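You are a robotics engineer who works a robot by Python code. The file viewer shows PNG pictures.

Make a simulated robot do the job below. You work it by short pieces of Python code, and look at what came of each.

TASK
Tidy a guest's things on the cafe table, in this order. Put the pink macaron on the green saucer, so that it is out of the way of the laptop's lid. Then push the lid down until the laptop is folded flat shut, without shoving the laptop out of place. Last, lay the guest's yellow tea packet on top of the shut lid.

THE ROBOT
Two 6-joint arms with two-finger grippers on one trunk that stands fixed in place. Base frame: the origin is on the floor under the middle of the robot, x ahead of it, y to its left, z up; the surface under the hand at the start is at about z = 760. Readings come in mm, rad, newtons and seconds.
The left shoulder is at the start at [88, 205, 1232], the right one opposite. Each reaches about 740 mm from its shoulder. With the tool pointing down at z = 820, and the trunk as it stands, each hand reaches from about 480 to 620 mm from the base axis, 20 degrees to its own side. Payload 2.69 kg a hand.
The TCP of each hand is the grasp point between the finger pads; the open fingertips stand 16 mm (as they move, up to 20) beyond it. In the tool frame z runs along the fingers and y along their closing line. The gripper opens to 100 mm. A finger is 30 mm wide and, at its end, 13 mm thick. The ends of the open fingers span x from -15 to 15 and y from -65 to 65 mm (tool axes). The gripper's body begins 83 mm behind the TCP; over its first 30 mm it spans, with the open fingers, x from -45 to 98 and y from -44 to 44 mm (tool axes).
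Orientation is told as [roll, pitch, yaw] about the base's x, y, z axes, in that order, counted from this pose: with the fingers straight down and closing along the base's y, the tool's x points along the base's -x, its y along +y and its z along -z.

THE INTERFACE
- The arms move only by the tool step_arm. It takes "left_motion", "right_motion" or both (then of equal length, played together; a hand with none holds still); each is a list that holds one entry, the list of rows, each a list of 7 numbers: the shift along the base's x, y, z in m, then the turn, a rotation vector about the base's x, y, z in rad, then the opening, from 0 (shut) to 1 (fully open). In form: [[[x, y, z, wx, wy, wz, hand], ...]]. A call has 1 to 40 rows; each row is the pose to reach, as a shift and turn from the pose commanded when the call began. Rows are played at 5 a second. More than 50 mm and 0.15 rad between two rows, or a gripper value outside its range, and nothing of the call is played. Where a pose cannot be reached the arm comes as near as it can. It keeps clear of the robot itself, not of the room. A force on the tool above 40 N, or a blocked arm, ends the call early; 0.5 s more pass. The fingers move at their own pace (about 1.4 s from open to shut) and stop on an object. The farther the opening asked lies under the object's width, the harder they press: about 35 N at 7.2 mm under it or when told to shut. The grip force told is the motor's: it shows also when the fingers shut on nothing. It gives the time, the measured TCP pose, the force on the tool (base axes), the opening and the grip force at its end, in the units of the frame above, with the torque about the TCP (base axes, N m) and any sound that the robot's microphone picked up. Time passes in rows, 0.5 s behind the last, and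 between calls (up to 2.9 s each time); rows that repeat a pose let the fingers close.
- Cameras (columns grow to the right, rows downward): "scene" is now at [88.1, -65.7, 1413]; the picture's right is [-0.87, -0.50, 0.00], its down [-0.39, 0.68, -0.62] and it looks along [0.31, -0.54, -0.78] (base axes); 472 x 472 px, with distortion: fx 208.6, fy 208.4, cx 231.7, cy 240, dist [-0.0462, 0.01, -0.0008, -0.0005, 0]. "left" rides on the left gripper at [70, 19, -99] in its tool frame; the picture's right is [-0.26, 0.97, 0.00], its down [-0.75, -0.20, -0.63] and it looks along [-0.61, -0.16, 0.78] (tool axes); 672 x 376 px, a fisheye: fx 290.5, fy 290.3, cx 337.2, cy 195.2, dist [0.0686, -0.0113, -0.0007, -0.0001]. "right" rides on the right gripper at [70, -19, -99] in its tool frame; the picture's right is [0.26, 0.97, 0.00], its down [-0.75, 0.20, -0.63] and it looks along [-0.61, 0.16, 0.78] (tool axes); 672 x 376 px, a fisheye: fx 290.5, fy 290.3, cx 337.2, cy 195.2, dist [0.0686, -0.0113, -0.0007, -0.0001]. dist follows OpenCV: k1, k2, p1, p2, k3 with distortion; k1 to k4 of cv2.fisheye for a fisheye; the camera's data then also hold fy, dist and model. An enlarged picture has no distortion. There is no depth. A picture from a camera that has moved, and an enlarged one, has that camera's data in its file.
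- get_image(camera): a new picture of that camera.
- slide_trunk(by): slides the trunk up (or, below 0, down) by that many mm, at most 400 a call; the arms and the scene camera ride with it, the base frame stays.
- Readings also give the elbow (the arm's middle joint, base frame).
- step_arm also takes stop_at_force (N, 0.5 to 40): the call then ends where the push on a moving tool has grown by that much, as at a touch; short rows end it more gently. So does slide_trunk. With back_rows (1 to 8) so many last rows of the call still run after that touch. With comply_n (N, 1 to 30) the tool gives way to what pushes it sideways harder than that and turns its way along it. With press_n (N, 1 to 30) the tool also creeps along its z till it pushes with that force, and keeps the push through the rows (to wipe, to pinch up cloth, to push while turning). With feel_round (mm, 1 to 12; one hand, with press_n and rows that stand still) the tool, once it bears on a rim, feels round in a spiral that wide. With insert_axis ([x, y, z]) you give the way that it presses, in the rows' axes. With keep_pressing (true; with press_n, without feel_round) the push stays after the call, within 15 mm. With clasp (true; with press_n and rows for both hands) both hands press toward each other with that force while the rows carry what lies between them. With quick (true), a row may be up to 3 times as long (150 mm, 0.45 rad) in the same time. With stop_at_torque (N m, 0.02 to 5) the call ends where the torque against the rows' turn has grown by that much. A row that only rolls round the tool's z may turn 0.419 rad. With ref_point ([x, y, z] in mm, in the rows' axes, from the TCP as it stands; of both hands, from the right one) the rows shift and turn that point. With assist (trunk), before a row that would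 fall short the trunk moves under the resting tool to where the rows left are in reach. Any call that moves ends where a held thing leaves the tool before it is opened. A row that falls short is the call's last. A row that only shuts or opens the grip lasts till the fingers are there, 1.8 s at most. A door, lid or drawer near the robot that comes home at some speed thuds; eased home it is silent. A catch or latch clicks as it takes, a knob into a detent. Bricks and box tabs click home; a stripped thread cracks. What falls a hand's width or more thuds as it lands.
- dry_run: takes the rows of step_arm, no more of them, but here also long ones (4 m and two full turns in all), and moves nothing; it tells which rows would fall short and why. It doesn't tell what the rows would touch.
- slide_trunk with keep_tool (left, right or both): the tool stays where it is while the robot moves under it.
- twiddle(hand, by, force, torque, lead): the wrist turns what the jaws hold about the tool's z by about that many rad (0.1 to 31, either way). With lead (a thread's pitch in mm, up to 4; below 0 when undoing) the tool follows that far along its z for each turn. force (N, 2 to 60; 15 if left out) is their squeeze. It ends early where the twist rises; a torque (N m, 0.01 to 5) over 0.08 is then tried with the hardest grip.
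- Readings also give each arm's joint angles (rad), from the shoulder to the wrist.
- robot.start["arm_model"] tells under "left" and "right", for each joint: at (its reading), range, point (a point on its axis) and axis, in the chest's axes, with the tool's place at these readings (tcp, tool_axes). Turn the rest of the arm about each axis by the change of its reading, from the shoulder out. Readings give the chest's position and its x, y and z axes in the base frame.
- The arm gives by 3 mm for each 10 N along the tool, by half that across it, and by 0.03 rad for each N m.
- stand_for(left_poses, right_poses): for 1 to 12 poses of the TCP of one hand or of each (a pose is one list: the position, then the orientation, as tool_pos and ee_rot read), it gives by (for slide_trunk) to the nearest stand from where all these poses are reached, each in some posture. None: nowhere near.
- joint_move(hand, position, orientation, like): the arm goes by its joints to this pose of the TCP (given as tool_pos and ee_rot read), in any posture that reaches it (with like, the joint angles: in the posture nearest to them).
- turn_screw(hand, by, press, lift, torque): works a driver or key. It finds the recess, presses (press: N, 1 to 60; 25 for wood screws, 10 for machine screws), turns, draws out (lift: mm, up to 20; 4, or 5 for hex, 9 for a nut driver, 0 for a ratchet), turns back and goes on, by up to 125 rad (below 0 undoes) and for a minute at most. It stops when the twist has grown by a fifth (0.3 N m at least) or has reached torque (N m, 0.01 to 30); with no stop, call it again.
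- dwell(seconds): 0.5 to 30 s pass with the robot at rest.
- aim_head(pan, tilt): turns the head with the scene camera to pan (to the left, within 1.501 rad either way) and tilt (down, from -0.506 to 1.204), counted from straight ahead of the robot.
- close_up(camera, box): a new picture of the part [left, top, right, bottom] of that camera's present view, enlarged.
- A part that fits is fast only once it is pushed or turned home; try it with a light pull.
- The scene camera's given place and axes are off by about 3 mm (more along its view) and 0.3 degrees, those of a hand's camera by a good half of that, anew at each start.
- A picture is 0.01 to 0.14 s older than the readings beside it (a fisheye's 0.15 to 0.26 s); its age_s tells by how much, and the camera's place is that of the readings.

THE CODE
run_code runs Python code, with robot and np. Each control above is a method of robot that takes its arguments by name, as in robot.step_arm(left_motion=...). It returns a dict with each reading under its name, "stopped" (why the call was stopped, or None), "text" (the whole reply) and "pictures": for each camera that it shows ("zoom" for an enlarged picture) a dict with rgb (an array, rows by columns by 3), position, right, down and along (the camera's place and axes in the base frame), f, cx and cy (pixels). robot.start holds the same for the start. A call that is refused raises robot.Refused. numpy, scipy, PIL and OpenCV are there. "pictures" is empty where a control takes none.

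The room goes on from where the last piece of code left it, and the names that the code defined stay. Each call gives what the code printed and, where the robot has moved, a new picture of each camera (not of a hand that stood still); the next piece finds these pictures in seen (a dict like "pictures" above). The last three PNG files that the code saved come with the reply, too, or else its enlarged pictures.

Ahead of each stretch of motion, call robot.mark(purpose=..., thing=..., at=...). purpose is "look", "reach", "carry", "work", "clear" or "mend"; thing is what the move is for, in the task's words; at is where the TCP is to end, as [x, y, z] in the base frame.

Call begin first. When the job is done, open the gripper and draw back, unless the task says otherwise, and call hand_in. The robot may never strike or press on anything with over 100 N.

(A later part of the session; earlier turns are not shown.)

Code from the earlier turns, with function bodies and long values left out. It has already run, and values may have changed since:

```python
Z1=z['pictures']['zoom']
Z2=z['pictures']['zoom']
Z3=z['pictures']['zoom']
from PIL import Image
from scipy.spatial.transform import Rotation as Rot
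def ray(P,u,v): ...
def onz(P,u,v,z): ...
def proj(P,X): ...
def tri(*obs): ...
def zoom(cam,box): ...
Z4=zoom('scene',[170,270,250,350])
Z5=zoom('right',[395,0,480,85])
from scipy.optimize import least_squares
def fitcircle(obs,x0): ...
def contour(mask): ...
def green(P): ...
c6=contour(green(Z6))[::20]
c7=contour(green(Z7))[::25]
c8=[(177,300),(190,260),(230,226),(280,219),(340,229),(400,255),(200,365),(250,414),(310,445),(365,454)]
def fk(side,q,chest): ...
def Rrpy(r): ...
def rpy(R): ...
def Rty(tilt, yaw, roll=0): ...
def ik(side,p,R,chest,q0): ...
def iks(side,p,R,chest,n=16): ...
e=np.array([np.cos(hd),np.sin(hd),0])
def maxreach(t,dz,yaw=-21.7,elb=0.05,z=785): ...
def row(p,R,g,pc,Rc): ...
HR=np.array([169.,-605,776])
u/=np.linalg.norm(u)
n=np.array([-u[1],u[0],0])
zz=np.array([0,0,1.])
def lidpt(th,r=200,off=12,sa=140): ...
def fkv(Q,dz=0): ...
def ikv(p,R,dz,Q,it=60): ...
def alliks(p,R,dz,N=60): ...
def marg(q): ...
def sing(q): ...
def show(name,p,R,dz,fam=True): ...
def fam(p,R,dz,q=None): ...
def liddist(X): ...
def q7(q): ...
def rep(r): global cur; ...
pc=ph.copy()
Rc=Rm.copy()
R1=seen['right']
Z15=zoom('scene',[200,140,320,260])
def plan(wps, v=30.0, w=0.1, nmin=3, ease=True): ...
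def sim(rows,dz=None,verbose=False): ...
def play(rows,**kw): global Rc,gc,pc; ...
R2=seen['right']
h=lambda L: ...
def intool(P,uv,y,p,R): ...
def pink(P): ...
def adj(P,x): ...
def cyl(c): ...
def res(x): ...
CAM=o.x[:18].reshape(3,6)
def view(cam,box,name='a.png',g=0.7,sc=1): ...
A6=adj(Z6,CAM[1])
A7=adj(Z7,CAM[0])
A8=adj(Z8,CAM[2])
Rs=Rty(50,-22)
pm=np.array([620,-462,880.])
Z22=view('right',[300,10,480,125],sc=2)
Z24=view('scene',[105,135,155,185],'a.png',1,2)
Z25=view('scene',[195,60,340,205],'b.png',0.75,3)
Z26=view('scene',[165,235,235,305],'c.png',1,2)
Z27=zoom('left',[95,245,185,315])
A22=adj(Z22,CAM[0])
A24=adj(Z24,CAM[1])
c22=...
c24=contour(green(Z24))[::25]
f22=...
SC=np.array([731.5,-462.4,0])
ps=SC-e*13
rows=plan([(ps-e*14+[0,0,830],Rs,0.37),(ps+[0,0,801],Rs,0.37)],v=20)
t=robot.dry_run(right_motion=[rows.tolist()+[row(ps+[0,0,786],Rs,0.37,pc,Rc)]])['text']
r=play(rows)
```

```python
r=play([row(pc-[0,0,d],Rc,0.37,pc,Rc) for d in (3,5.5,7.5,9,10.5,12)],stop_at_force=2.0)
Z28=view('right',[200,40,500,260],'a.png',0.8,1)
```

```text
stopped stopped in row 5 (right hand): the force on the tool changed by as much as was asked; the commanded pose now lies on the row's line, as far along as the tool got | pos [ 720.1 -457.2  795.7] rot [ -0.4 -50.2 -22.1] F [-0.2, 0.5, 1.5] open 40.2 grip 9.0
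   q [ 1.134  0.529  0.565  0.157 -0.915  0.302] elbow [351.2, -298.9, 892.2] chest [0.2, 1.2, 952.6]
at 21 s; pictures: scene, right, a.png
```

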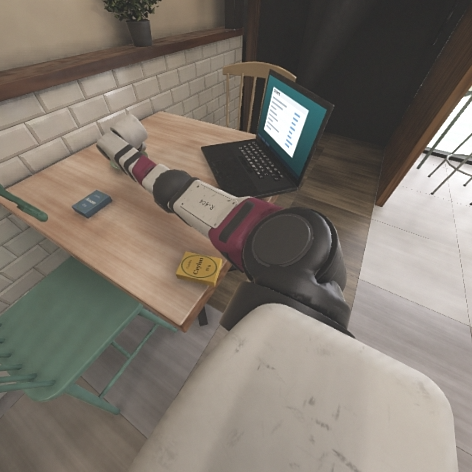

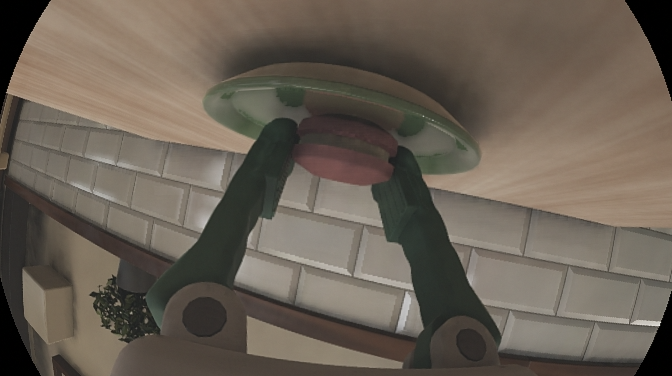

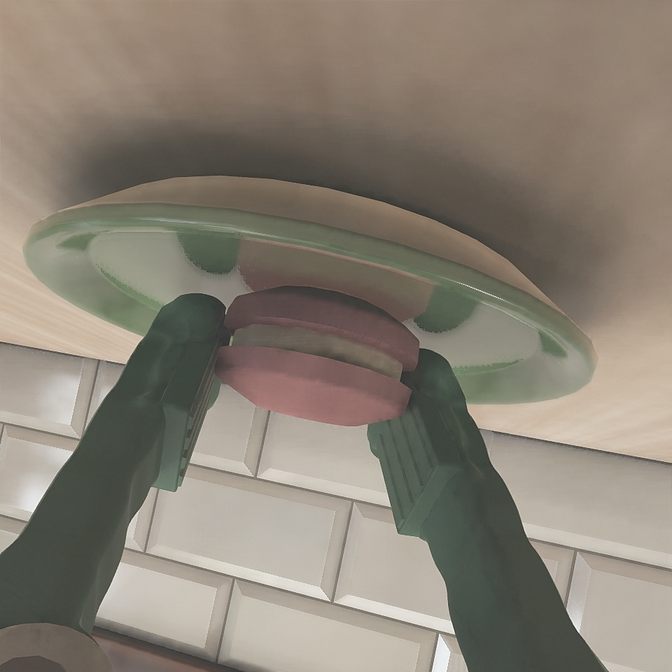

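```python
robot.mark(purpose='clear',thing='pink macaron',at=(pc+[0,0,30]).tolist())
r=play([row(pc,Rc,0.46,pc,Rc),row(pc,Rc,0.55,pc,Rc),row(pc+[0,0,1],Rc,0.58,pc,Rc),row(pc+[0,0,5],Rc,0.58,pc,Rc),row(pc+[0,0,16]-e*2,Rc,0.58,pc,Rc),row(pc+[0,0,30]-e*12,Rc,0.58,pc,Rc),row(pc+[0,0,38]-e*30,Rc,0.58,pc,Rc)])
t3=lambda a,b:((a+.5)/3-.5,(b+.5)/3-.5)
A25=adj(Z25,CAM[1]);A15=adj(Z15,CAM[1]);A1=adj(Z1,CAM[1]);A2=adj(Z2,CAM[0]);A3=adj(Z3,CAM[2]);AR1=adj(R1,CAM[0]);AR2=adj(R2,CAM[0])
G={}
G['TL']=tri((A25,*t3(728,99)),(A15,240,24),(A2,77,337))
G['TR']=tri((A25,*t3(1337,452)),(A15,405,217),(AR1,45,284),(AR2,38,374))
G['HL']=tri((A25,*t3(586,788)),(A1,238,202),(A2,293,331),(A3,187,596))
G['HR']=tri((A25,*t3(978,1250)),(A2,503,95),(A3,32,268))
G['FL']=tri((A25,*t3(68,866)),(A1,67,237),(A3,369,654),(AR1,472,138))
G['FR']=tri((A1,151,451),(A2,640,335),(A3,331,411))
G['wTL']=tri((A25,*t3(761,280)),(A1,290,83),(A2,162,296))
G['wTR']=tri((A25,*t3(1094,511)),(A1,383.5,201),(A2,318,72),(AR1,135.5,238))
G['wBR']=tri((A25,*t3(927,969)),(A1,341,307),(A2,420,140),(AR1,183,81))
G['wBL']=tri((A25,*t3(664,696)),(A1,263,188),(A2,285,301),(A3,104,571))
for k,(X,er) in G.items(): print(k,X.round(1),er.round(1),'u,n',((X-HR)@u).round(1),((X-HR)@n).round(1))
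A26=adj(Z26,CAM[1]);A4=adj(Z4,CAM[1]);A5=adj(Z5,CAM[0])
TEA=[tri((A4,176,160),(A5,202,496),(A3,476,333),(A26,142,111)),tri((A4,140,262),(A5,365,493),(A3,514,285),(A26,72,260)),tri((A5,426,210),(A3,420,142),(A26,332,316)),tri((A4,322,194),(A5,243,213),(A3,383,207),(A26,381,158))]
for x in TEA: print(x)
for z in [758,760,762,764]: print(z,onz(A26,336,344,z),onz(A26,85,291,z))
```

```text
stopped None | pos [ 694.1 -447.8  833.2] rot [  0. -50. -22.] F [0.0, -0.3, 0.3] open 58.1 grip 0.0
   q [ 1.009  0.567  0.998  0.187 -1.222  0.353] elbow [335.8, -319.9, 866.7] chest [0.3, 1.0, 952.7]
TL [ 394.7 -837.9  999.5] [0.7 1.  1.1] u,n 323.2 -26.9
TR [ 149.2 -628.3  995. ] [0.1 0.1 0.3 0.4] u,n 0.5 -30.6
HL [ 415.2 -818.8  776.9] [0.7 0.9 0.7 1.3] u,n 326.1 1.0
HR [ 171.4 -603.9  774.5] [1.  0.5 1. ] u,n 1.1 2.4
FL [ 558.2 -652.2  778.4] [1.7 1.6 2.3 1.9] u,n 324.1 220.6
FR [ 316.3 -439.3  772.8] [1.7 1.3 2.8] u,n 1.9 221.7
wTL [ 360.5 -798.5  963.1] [0.1 0.3 0.1] u,n 271.5 -19.7
wTR [ 208.7 -667.5  960.2] [0.5 0.4 0.7 0.6] u,n 71.0 -21.0
wBR [ 220.3 -655.1  831.8] [0.3 0.3 0.4 0.3] u,n 71.6 -4.0
wBL [ 372.3 -787.1  834.4] [0.5 0.7 0.5 0.8] u,n 273.0 -3.4
(array([ 310.058, -246.021,  779.087]), array([0.853, 0.651, 1.73 , 0.714]))
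(array([ 293.898, -190.928,  779.204]), array([0.525, 0.475, 0.28 , 0.505]))
(array([ 214.333, -216.108,  779.107]), array([0.909, 1.587, 0.855]))
(array([ 230.648, -271.304,  778.277]), array([0.095, 0.899, 0.733, 1.04 ]))
758 [ 214.715 -216.115  758.   ] [ 294.788 -190.873  758.   ]
760 [ 214.075 -215.356  760.   ] [ 293.752 -190.24   760.   ]
762 [ 213.436 -214.598  762.   ] [ 292.716 -189.607  762.   ]
764 [ 212.797 -213.84   764.   ] [ 291.679 -188.974  764.   ]
at 24 s; pictures: scene, right
```

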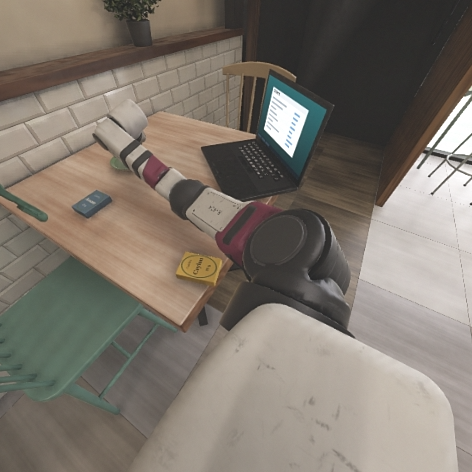

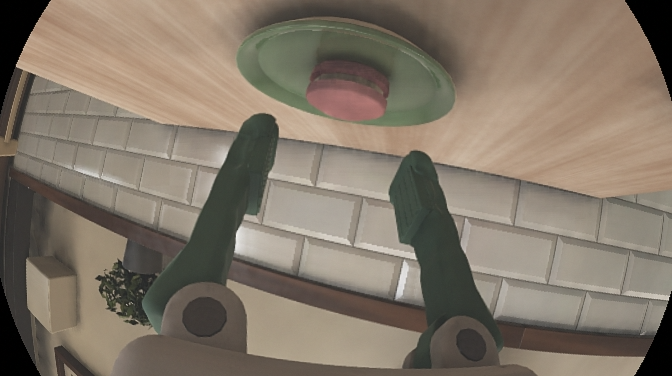

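```python
a_=np.radians(-40.9);u=np.array([np.cos(a_),np.sin(a_),0]);n=np.array([-u[1],u[0],0]);HR=np.array([170.3,-604.8,780.])
LL=221.;LT=6.5;LW=324.;TH0=97.4
def boxpts(c,ax,hs,k=5):
    g=np.stack(np.meshgrid(*[np.linspace(-1,1,k)]*3),-1).reshape(-1,3);return np.array(c)+(g*hs)@np.array(ax)
fing=[]
for z in np.arange(-66,20.1,1.):
    hy=13+(16-z)*0.36;hx=15;sh=0 if z<14 else 6-np.sqrt(max(0,36-(z-14)**2))
    for x in np.linspace(-1,1,5):
        for y in (-1,1): fing.append([x*(hx-sh-3),y*(hy-sh),z]);fing.append([y*(hx-sh),x*(hy-sh-3),z])
fing=np.array(fing)
cax=np.array([[0.26,0.97,0],[-0.75,0.2,-0.63],[-0.61,0.16,0.78]])
body=np.r_[boxpts([0,0,-118],np.eye(3),[45,44,35],9),boxpts(np.array([70,-19,-99])-cax[2]*11,cax,[21,16,12])]
def lidc(X,th):
    th=np.radians(th);d=X-HR;return np.c_[d@u,d@(n*np.cos(th)+zz*np.sin(th)),d@(-n*np.sin(th)+zz*np.cos(th))]
def sd(X,th):
    q_=np.abs(lidc(X,th)-[LW/2,LL/2,LT/2])-[LW/2,LL/2,LT/2];return np.linalg.norm(np.maximum(q_,0),axis=1)+np.minimum(q_.max(1),0)
def Rl(th): f=np.clip(th/TH0,0,1);return Rty(25+10*f,-56-2*f)
p=HR+u*138-n*90;p[2]=991
while sd(p+fing@Rl(TH0).T,TH0).min()>0.05: p=p+n*0.1
path=[];ths=np.linspace(TH0,0,98)
for i,th in enumerate(ths):
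    R=Rl(th);nn=-n*np.sin(np.radians(th))+zz*np.cos(np.radians(th))
    for _ in range(3): d=sd(p+fing@R.T,th);p=p-nn*d.min()
    k=d.argmin();c=p+R@fing[k];path.append((th,p.copy(),R,lidc(c[None],th)[0],sd(p+body@R.T,th).min()))
    if i+1<len(ths):
        c2=HR+Rot.from_rotvec(u*np.radians(ths[i+1]-th)).apply(c-HR);p=c2-Rl(ths[i+1])@fing[k]
for th,p,R,c,cl in path[::8]+[path[-1]]:
    q=fam(p,R,120);print(round(th),p.round(),'contact',c.round(),'body clear',round(cl),None if q is None else ('%.2f %.0f'%(marg(q),sing(q))))
pb_=path[0][1]-n*14
for p in [pb_,pb_+[0,0,55],pb_+[0,0,55]+n*40,pb_+[0,0,55]+n*120+u*50,pb_+[0,0,20]+n*200+u*80]:
    q=fam(p,Rl(TH0),120);print(p.round(),None if q is None else ('%.2f %.0f'%(marg(q),sing(q))))
for p,t,yaw in [([600,-490,890],47,-29),([560,-510,910],46,-32),([520,-540,930],44,-37)]:
    out=[]
    for dz in [-255,-150,0,120]:
        q=fam(p,Rty(t,yaw),dz);out.append('   --    ' if q is None else '%.2f/%4.0f/%d'%(marg(q),sing(q),fkv(q,dz)[2][0,2,2]))
    print(p,*out)
```

```text
97 [ 232. -744.  991.] contact [127. 221.   7.] body clear 14 0.64 -44
89 [ 253. -720.  993.] contact [127. 221.   6.] body clear 17 0.65 -52
81 [ 273. -697.  992.] contact [127. 221.   6.] body clear 18 0.69 -61
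73 [ 293. -674.  985.] contact [127. 221.   6.] body clear 20 0.77 -70
65 [ 312. -652.  975.] contact [127. 221.   6.] body clear 21 0.85 -79
57 [ 329. -632.  962.] contact [139. 190.   6.] body clear 23 0.93 -86
49 [ 344. -616.  946.] contact [139. 189.   6.] body clear 28 0.88 -89
41 [ 357. -601.  928.] contact [140. 188.   6.] body clear 33 0.87 -92
33 [ 368. -589.  908.] contact [136. 185.   6.] body clear 39 0.88 -93
25 [ 377. -579.  886.] contact [137. 184.   6.] body clear 46 0.91 -92
17 [ 383. -572.  862.] contact [138. 183.   6.] body clear 53 0.98 -87
9 [ 388. -567.  837.] contact [139. 181.   7.] body clear 59 0.99 -77
1 [ 390. -565.  812.] contact [139. 181.   6.] body clear 65 0.80 -59
0 [ 390. -565.  809.] contact [136. 169.   6.] body clear 66 0.77 -56
[ 223. -754.  991.] 0.65 -41
[ 223. -754. 1046.] 0.37 -29
[ 249. -724. 1046.] 0.37 -32
[ 340. -696. 1046.] 0.93 -62
[ 415. -656. 1011.] 0.83 -80
[600, -490, 890] 0.37/ -82/862 0.60/ -96/906 0.92/ -85/1006    --    
[560, -510, 910] 0.27/ -70/874 0.49/ -84/915 0.90/ -94/1001 0.80/ -56/1108
[520, -540, 930] 0.21/ -56/899 0.43/ -68/942 0.78/ -96/1013 0.95/ -75/1102
at 24 s; pictures: none, as the robot has not moved
```

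```python
pm=np.array([530,-533,928.]);Rmid=Rty(44,-36)
pab=pb_+[0,0,48]
robot.mark(purpose='reach',thing="laptop's lid",at=pb_.tolist())
rows=plan([([635,-470,872],Rty(48,-27),0.35),(pm,Rmid,0.0)],v=32)
assert sim(rows)<1
r=play(rows)
assert not r['stopped']
r=robot.slide_trunk(by=375,keep_tool='right');rep(r)
rows=plan([(pb_+[0,0,52]+n*110+u*48,Rty(37,-53),0.0),(pb_+[0,0,56]+n*35+u*8,Rl(TH0),0.0),(pab,Rl(TH0),0.0)],v=30)
sim(rows,verbose=True)
print([round(min(sd(pc+x[:3]*1000+np.r_[fing,body]@(Rot.from_rotvec(x[3:6]).as_matrix()@Rc).T,TH0))) for x in rows])
print(robot.dry_run(right_motion=[rows.tolist()])['text'])
```

```text
rows 9 err 0.0 margin 0.21 sing 59 dq 0.11 elbow z 857
stopped None | pos [ 529.  -533.4  928. ] rot [  0.4 -43.7 -36. ] F [-0.4, -0.1, -1.3] open 0.3 grip 33.2
   q [ 0.764  1.084  1.658  0.62  -1.796  0.693] elbow [244.0, -443.9, 893.8] chest [0.3, 1.0, 952.7]
stopped None | pos [ 529.4 -533.1  928. ] rot [  0.6 -43.8 -35.9] F [-0.6, 0.0, -0.2] open 0.3 grip 32.8
   q [ 0.333  0.529  1.058  0.068 -0.787  0.681] elbow [195.0, -347.8, 1103.7] chest [-0.1, -1.3, 1328.0]
[ 525. -541.  935.] [ 0.33  0.55  1.08  0.08 -0.81  0.69] [   0.      0.95   75.75    0.03 1106.42]
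[ 517. -552.  945.] [ 0.3   0.59  1.13  0.12 -0.86  0.69] [   0.      0.99   79.42    0.05 1109.85]
[ 505. -567.  957.] [ 0.27  0.64  1.19  0.18 -0.9   0.7 ] [   0.      1.04   82.85    0.06 1115.23]
[ 491. -583.  971.] [ 0.24  0.71  1.25  0.24 -0.95  0.72] [   0.01    1.06   85.27    0.06 1123.02]
[ 474. -601.  985.] [ 0.19  0.78  1.31  0.3  -0.99  0.74] [   0.01    1.02   86.29    0.07 1133.62]
[ 454. -619.  999.] [ 0.14  0.86  1.36  0.38 -1.01  0.78] [   0.01    0.99   85.79    0.08 1147.34]
[ 432. -638. 1012.] [ 0.07  0.95  1.41  0.46 -1.02  0.83] [   0.01    0.99   83.69    0.09 1164.32]
[ 409. -656. 1024.] [-0.01  1.05  1.45  0.54 -1.01  0.88] [   0.02    1.     79.79    0.09 1184.42]
[ 384. -672. 1033.] [-0.1   1.14  1.47  0.62 -0.97  0.94] [   0.02    1.03   73.97    0.09 1207.  ]
[ 359. -688. 1039.] [-0.2   1.23  1.49  0.7  -0.92  0.99] [   0.01    0.95   66.93    0.1  1230.79]
[ 334. -702. 1043.] [-0.3   1.31  1.49  0.77 -0.85  1.05] [   0.01    0.85   59.75    0.1  1253.85]
[ 308. -713. 1045.] [-0.42  1.39  1.5   0.83 -0.77  1.12] [   0.01    0.73   52.62    0.12 1277.52]
[ 282. -721. 1046.] [-0.56  1.46  1.51  0.87 -0.67  1.2 ] [   0.01    0.59   44.92    0.13 1302.45]
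[ 259. -730. 1047.] [-0.68  1.52  1.5   0.91 -0.57  1.25] [   0.01    0.48   37.93    0.12 1321.74]
[ 243. -739. 1046.] [-0.74  1.54  1.47  0.94 -0.49  1.24] [   0.02    0.41   33.78    0.08 1329.08]
[ 231. -748. 1042.] [-0.74  1.52  1.43  0.99 -0.47  1.17] [   0.01    0.41   32.7     0.07 1325.17]
[ 223. -754. 1039.] [-0.73  1.5   1.39  1.02 -0.46  1.11] [   0.      0.42   32.12    0.06 1320.7 ]
rows 17 err 0.0 margin 0.41 sing 32 dq 0.13 elbow z 1106
[244, 233, 220, 204, 185, 165, 144, 125, 103, 79, 55, 36, 25, 25, 27, 32, 37]
every row is in reach
at 32 s; pictures: scene, right, left
```

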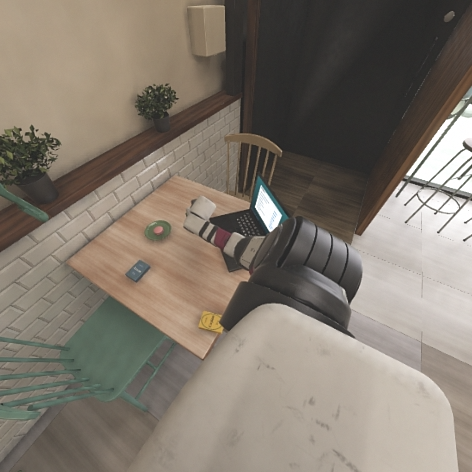

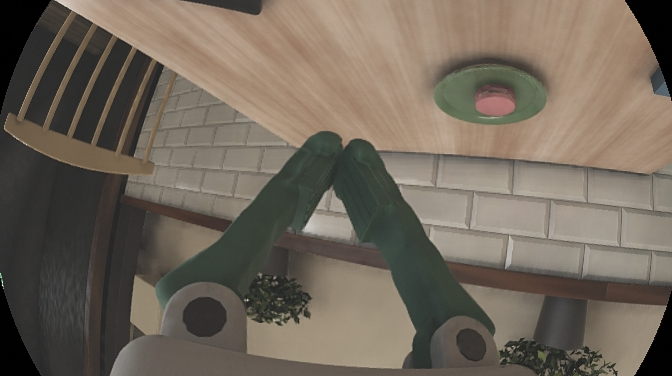

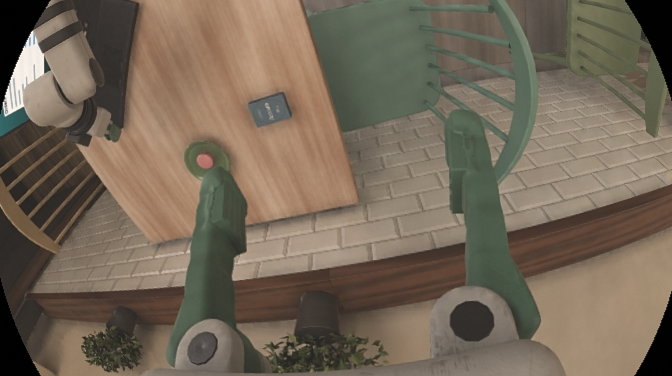

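```python
pb2=pb_-n*3+[0,0,2]
rows=plan([(pb_+[0,0,52]+n*110+u*48,Rty(37,-53),0.0),(pb_+[0,0,56]+n*35+u*8,Rl(TH0),0.0),(pb_+[0,0,40]-n*2,Rl(TH0),0.0),(pb2,Rl(TH0),0.0)],v=28)
assert sim(rows)<1
print([round(min(sd(pc+x[:3]*1000+np.r_[fing,body]@(Rot.from_rotvec(x[3:6]).as_matrix()@Rc).T,TH0))) for x in rows])
robot.mark(purpose='reach',thing="laptop's lid",at=pb2.tolist())
r=play(rows)
Z30=view('right',[130,0,540,330],'a.png',0.7,1)
Z31=view('left',[0,20,90,140],'b.png',0.8,1)
```

```text
rows 21 err 0.0 margin 0.42 sing 33 dq 0.13 elbow z 1106
[245, 237, 226, 213, 198, 181, 163, 146, 128, 110, 88, 66, 46, 30, 25, 26, 31, 34, 28, 21, 15]
stopped None | pos [ 221.  -756.3  991.8] rot [  0.5 -34.7 -57.9] F [0.1, -0.5, 1.2] open 0.3 grip 32.7
   q [-0.515  1.29   1.265  0.969 -0.548  0.887] elbow [7.2, -487.1, 1258.2] chest [-0.1, -1.7, 1327.9]
at 37 s; pictures: scene, right, a.png, b.png
```

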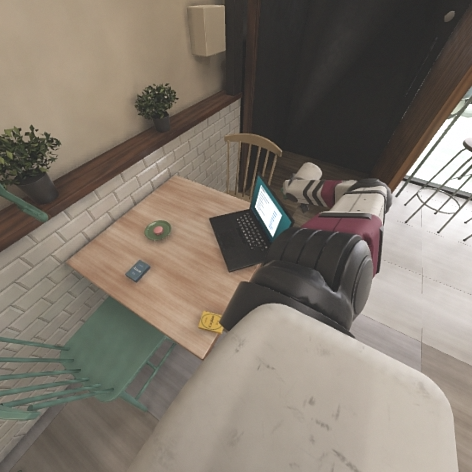

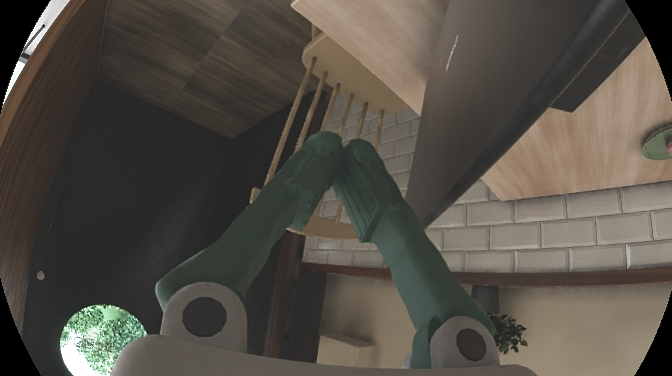

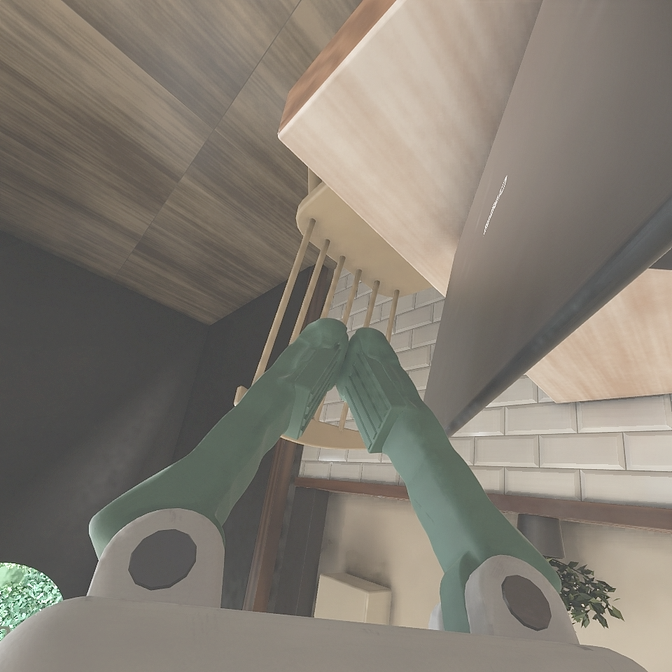

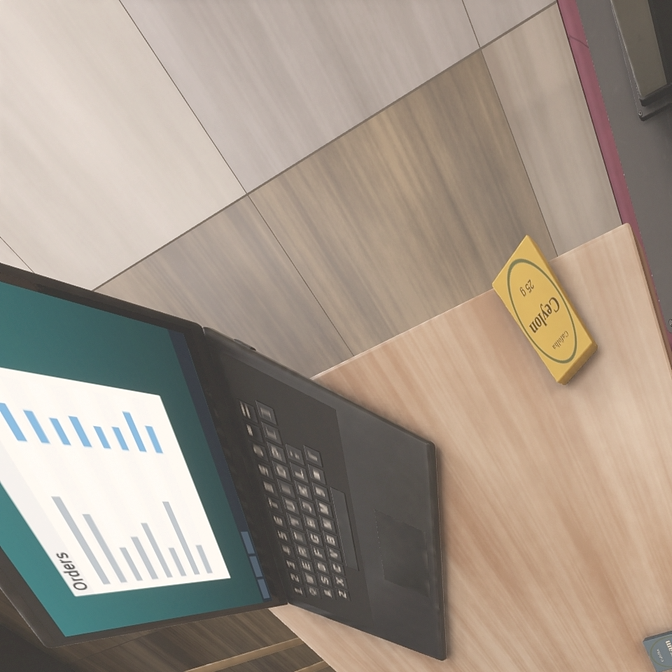

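```python
S4=seen['scene']
robot.mark(purpose='work',thing="laptop's lid",at=path[-1][1].tolist())
rows=np.array([row((pc+path[0][1])/2,Rc,0,pc,Rc)]+[row(path[i][1],path[i][2],0,pc,Rc) for i in range(0,28,3)])
assert sim(rows)<1
r=play(rows,stop_at_force=8)
Z32=view('left',[0,20,90,140],'b.png',0.8,1)
print(r['right_moment'])
```

```text
rows 11 err 0.0 margin 0.64 sing 42 dq 0.07 elbow z 1216
stopped None | pos [ 300.8 -666.8  981.9] rot [  0.4 -31.9 -57.4] F [0.4, -1.3, 0.3] open 0.3 grip 33.5
   q [-0.363  1.168  1.569  0.651 -0.918  1.15 ] elbow [23.9, -476.5, 1219.9] chest [1.1, -1.4, 1327.4]
[0.04, 0.03, 0.02]
at 42 s; pictures: scene, right, b.png
```

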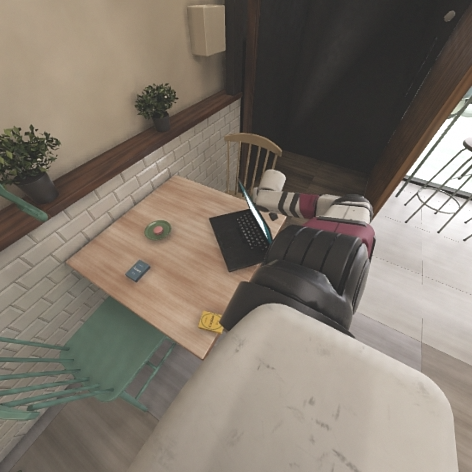

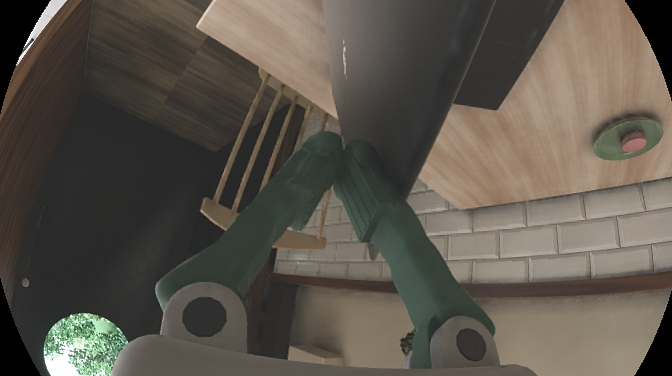

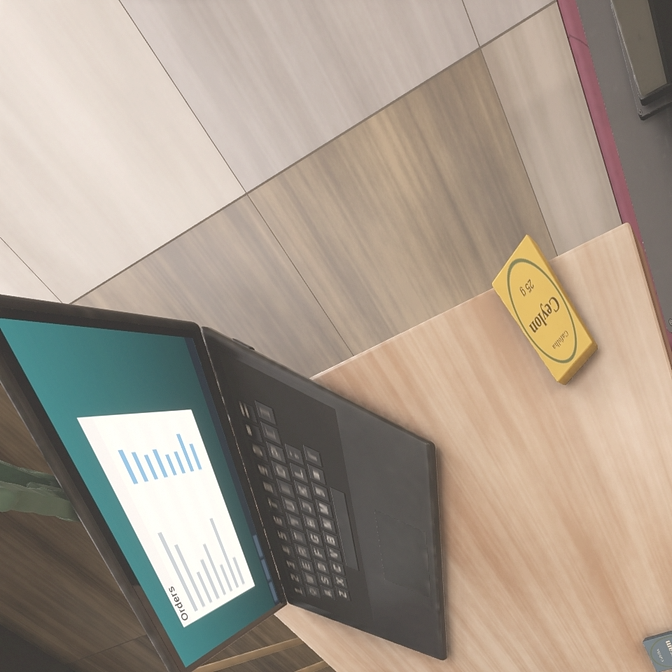

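```python
ii=[29,32,36,40,44,48,52,56,60,64,68,72,76,80,83,86,88]
rows=np.array([row(path[i][1],path[i][2],0,pc,Rc) for i in ii])
assert sim(rows)<1
r=play(rows)
if not r['stopped'] and np.linalg.norm(r['right_ft_force'])<8:
    pe=path[-1][1];Re=path[-1][2]
    rows=[row(path[i][1],path[i][2],0,pc,Rc) for i in (90,92,93,94,95)]+[row(pe+[0,0,d],Re,0,pc,Rc) for d in (4,2,0,-2,-4,-6,-8,-10)]
    r=play(rows,stop_at_force=5)
Z33=view('left',[0,20,90,140],'b.png',0.8,1)
```

```text
rows 17 err 0.0 margin 0.82 sing 76 dq 0.06 elbow z 1095
stopped None | pos [ 387.7 -567.2  838.1] rot [  0.5 -25.8 -56.4] F [-0.3, 0.4, -0.8] open 0.3 grip 32.7
   q [ 0.138  0.59   1.047  0.262 -0.948  0.89 ] elbow [139.3, -367.7, 1094.1] chest [1.5, -1.3, 1327.4]
stopped stopped in row 13 (right hand): the force on the tool changed by as much as was asked; the commanded pose now lies on the row's line, as far along as the tool got | pos [ 390.4 -564.7  802.3] rot [  0.6 -24.8 -55.9] F [0.3, -0.3, 0.7] open 0.3 grip 32.8
   q [ 0.25   0.541  0.749  0.264 -0.77   0.812] elbow [172.6, -353.6, 1095.9] chest [-0.2, -0.6, 1327.4]
at 49 s; pictures: scene, right, b.png
```

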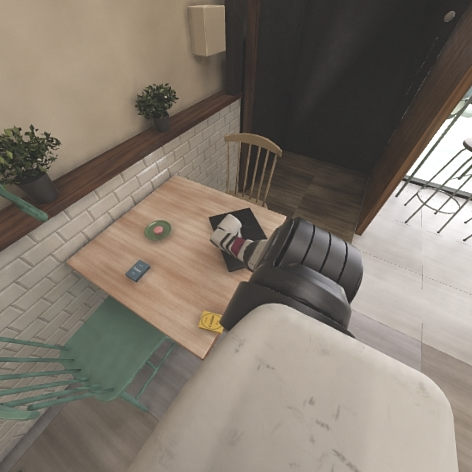

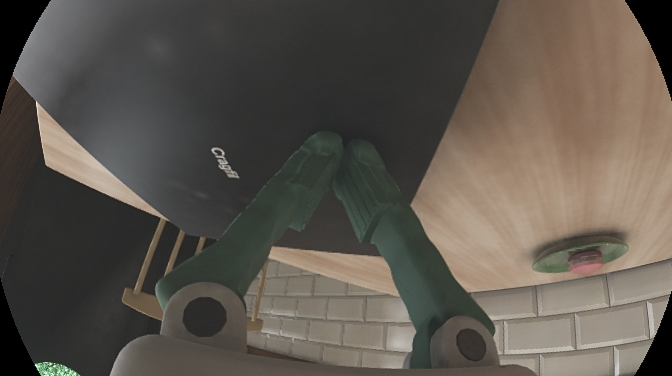

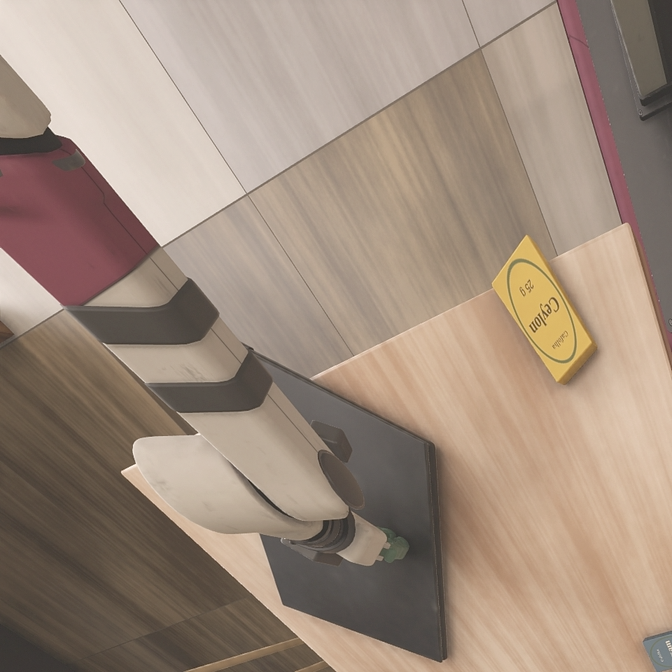

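```python
Lc=robot.get_image(camera='left')['pictures']['left'];Sc=seen['scene']
c=proj(Lc,[316,-439,775])[0];print(c,proj(Lc,[558,-652,775]))
c=proj(Lc,[540,-636,775])[0];Z34=view('left',[int(c[0]-25),int(c[1]-25),int(c[0]+25),int(c[1]+25)],'a.png',0.6,2)
c=proj(Sc,[316,-439,775])[0];Z35=view('scene',[int(c[0]-20),int(c[1]-28),int(c[0]+20),int(c[1]+12)],'b.png',0.6,2)
T=np.array([x[0] for x in TEA]);TC=T.mean(0);d=(T[0]-T[3])+(T[1]-T[2]);tyaw=np.degrees(np.arctan2(d[1],d[0]));print(TC,tyaw,np.linalg.norm(d)/2,np.linalg.norm(T[0]-T[1]))
LC=HR+u*162+n*111;print(LC)
for dz in [120,60,0]:
  for t in [0,12,25]:
    out=[]
    for p,yaw in [([*TC[:2],782],tyaw),([*TC[:2],860],tyaw),([*LC[:2],804],-41),([*LC[:2],804],-55),(LC-u*25+n*25+[0,0,24],-41),(LC-u*25+n*25+[0,0,24],-50)]:
        q=fam(p,Rty(t,yaw),dz);out.append('   --    ' if q is None else '%.2f/%4.0f'%(marg(q),sing(q)))
    print(dz,t,*out)
```

```text
[136.873   1.978] [[122.004 126.135]]
[ 262.234 -231.09   778.919] 17.61096466106845 83.39769867736892 57.41333751784122
[ 365.424 -626.968  780.   ]
120 0 0.23/ -93 0.16/ -75    --        --        --        --    
120 12 0.24/ -90 0.17/ -74    --        --        --        --    
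120 25 0.27/ -89 0.20/ -78    --        --     0.76/ -45 0.74/ -48
60 0 0.18/ -79 0.00/ -60    --        --        --        --    
60 12 0.18/ -79 0.13/ -58 0.42/  -7 0.45/ -11 0.87/ -53 0.85/ -54
60 25 0.22/ -83 0.13/ -60 0.95/ -55 0.94/ -61 1.08/ -72 1.03/ -78
0 0 0.08/ -64    --        --        --     0.54/ -40 0.54/ -40
0 12 0.14/ -62    --     0.77/ -50 0.74/ -51 0.71/ -69 0.68/ -70
0 25 0.17/ -65    --     0.99/ -70 0.90/ -78 0.93/ -82 0.86/ -88
at 49 s; pictures: a.png, b.png
```

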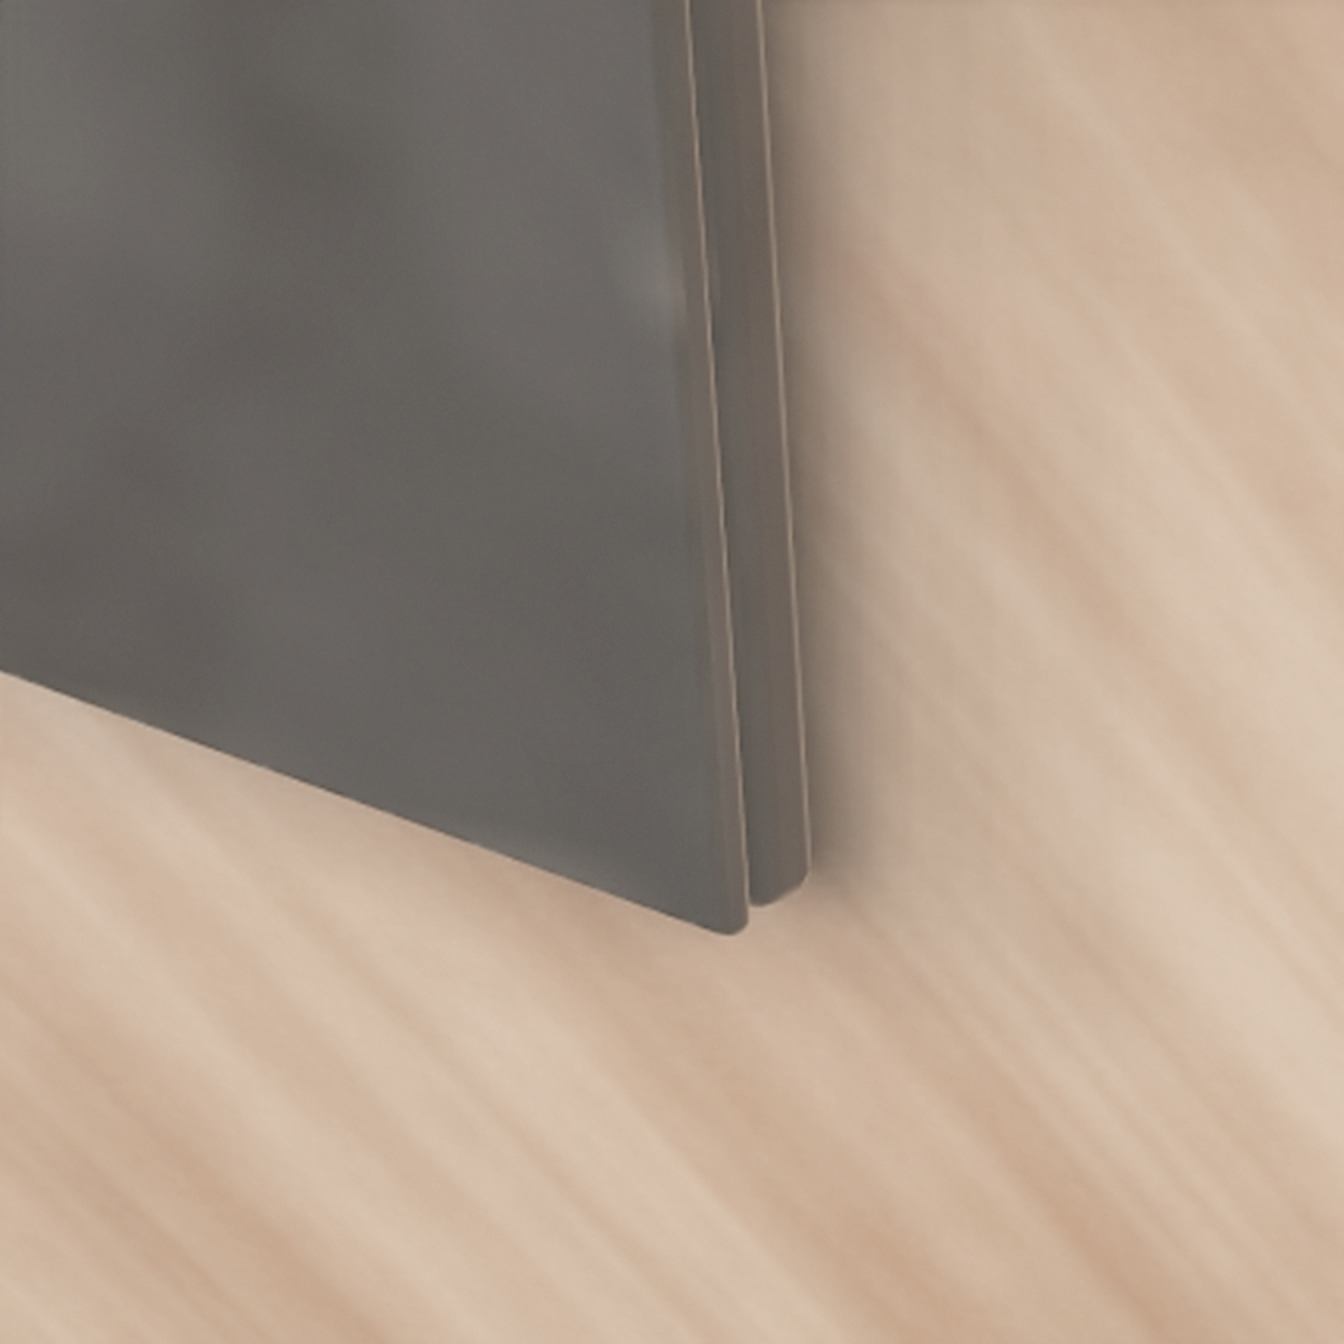

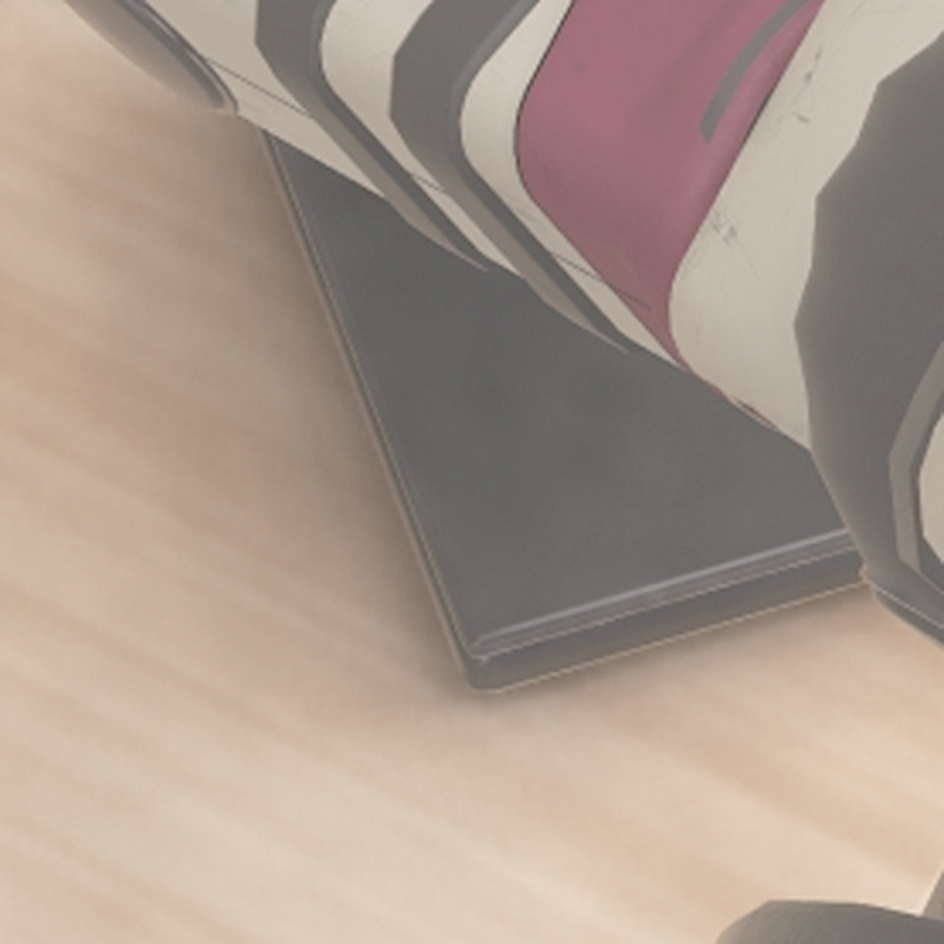

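```python
et=np.array([np.cos(np.radians(tyaw)),np.sin(np.radians(tyaw)),0])
for t in [28,32,36]:
    Rt=Rty(t,tyaw);pt=np.r_[TC[:2],783]-et*4
    for yaw in [-41,-50]:
        for off in [0,15,25]:
            q=fam(np.r_[LC[:2],805]-np.array([0.57,-0.82,0])*off,Rty(t,yaw),120);print(t,yaw,off,None if q is None else '%.2f/%4.0f'%(marg(q),sing(q)),end=' | ')
    rows=plan([(pc+[-3,8,30],Rc,0.15),([335,-400,862],Rty(t,-15),0.6),(pt+[5,-20,62],Rty(t,tyaw-3),0.8),(pt+[0,0,45],Rt,0.8)],v=30,w=0.1)
    print();sim(rows)
    print(robot.dry_run(right_motion=[rows.tolist()+[row(pt,Rt,0.8,pc,Rc)]])['text']);show('tea',pt,Rt,120)
```

```text
28 -41 0 None | 28 -41 15 0.64/ -32 | 28 -41 25 0.76/ -42 | 28 -50 0 None | 28 -50 15 0.63/ -37 | 28 -50 25 0.75/ -48 | 
rows 19 err 0.0 margin 0.25 sing 62 dq 0.15 elbow z 1059
right hand would fall short: row 19 (row 19: the arm would meet the robot's body; short by 11.0 mm and 0.017 rad; another posture of the arm reaches the last pose; with assist the robot looks for a place from which the rows are in reach)
tea 120 [-0.49 -0.12  1.8   0.2  -0.91 -0.61] m 0.28 s -87 el [ -40. -171. 1061.] wr [ 167. -261.  964.]
32 -41 0 0.46/ -15 | 32 -41 15 0.69/ -36 | 32 -41 25 0.79/ -44 | 32 -50 0 0.44/ -19 | 32 -50 15 0.67/ -43 | 32 -50 25 0.77/ -51 | 
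rows 19 err 0.0 margin 0.27 sing 62 dq 0.15 elbow z 1062
right hand would fall short: row 19 (row 19: the arm would meet the robot's body; short by 5.0 mm and 0.0 rad; another posture of the arm reaches the last pose; with assist the robot looks for a place from which the rows are in reach)
tea 120 [-0.52 -0.1   1.8   0.29 -0.83 -0.66] m 0.30 s -82 el [ -47. -175. 1064.] wr [ 155. -265.  957.]
36 -41 0 0.52/ -21 | 36 -41 15 0.71/ -36 | 36 -41 25 0.80/ -41 | 36 -50 0 0.48/ -26 | 36 -50 15 0.67/ -44 | 36 -50 25 0.77/ -48 | 
rows 19 err 0.0 margin 0.29 sing 62 dq 0.16 elbow z 1063
every row is in reach
tea 120 [-0.54 -0.08  1.79  0.39 -0.75 -0.72] m 0.32 s -75 el [ -54. -180. 1066.] wr [ 144. -269.  949.]
at 49 s; pictures: scene
```

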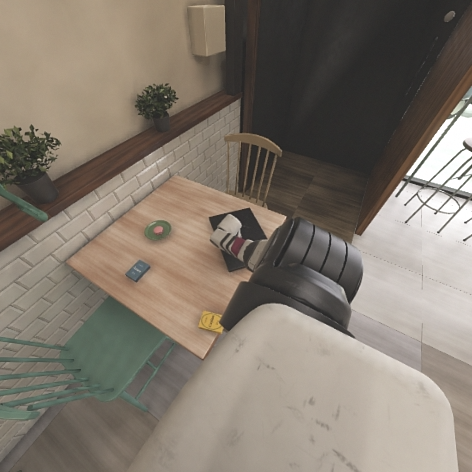

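```python
t=41;Rt=Rty(t,tyaw);pt=np.r_[TC[:2],783]
rows=plan([(pc+[-3,8,30],Rc,0.15),([335,-400,858],Rty(35,-17),0.6),(pt+[5,-22,58],Rty(t,tyaw-4),0.8),(pt+[0,0,36],Rt,0.8)],v=30,w=0.1)
assert sim(rows)<1
tx=robot.dry_run(right_motion=[rows.tolist()+[row(pt,Rt,0.8,pc,Rc),row(pt+[0,4,-4],Rt,0.8,pc,Rc)]])['text'];print(tx)
assert 'every row' in tx
robot.mark(purpose='reach',thing='yellow tea packet',at=pt.tolist())
r=play(rows)
Z36=view('right',[170,0,530,260],'a.png',0.8,2)
Z37=view('left',[0,20,90,140],'b.png',0.7,2)
```

```text
rows 19 err 0.0 margin 0.32 sing 62 dq 0.18 elbow z 1061
every row is in reach
stopped None | pos [ 262.  -231.6  817.1] rot [ -0.5 -41.1  17.5] F [0.4, -0.5, -0.1] open 79.1 grip 0.0
   q [-0.609 -0.096  1.936  0.45  -0.766 -0.766] elbow [-70.9, -174.3, 1073.9] chest [-0.1, -0.8, 1327.5]
at 53 s; pictures: scene, right, a.png, b.png
```

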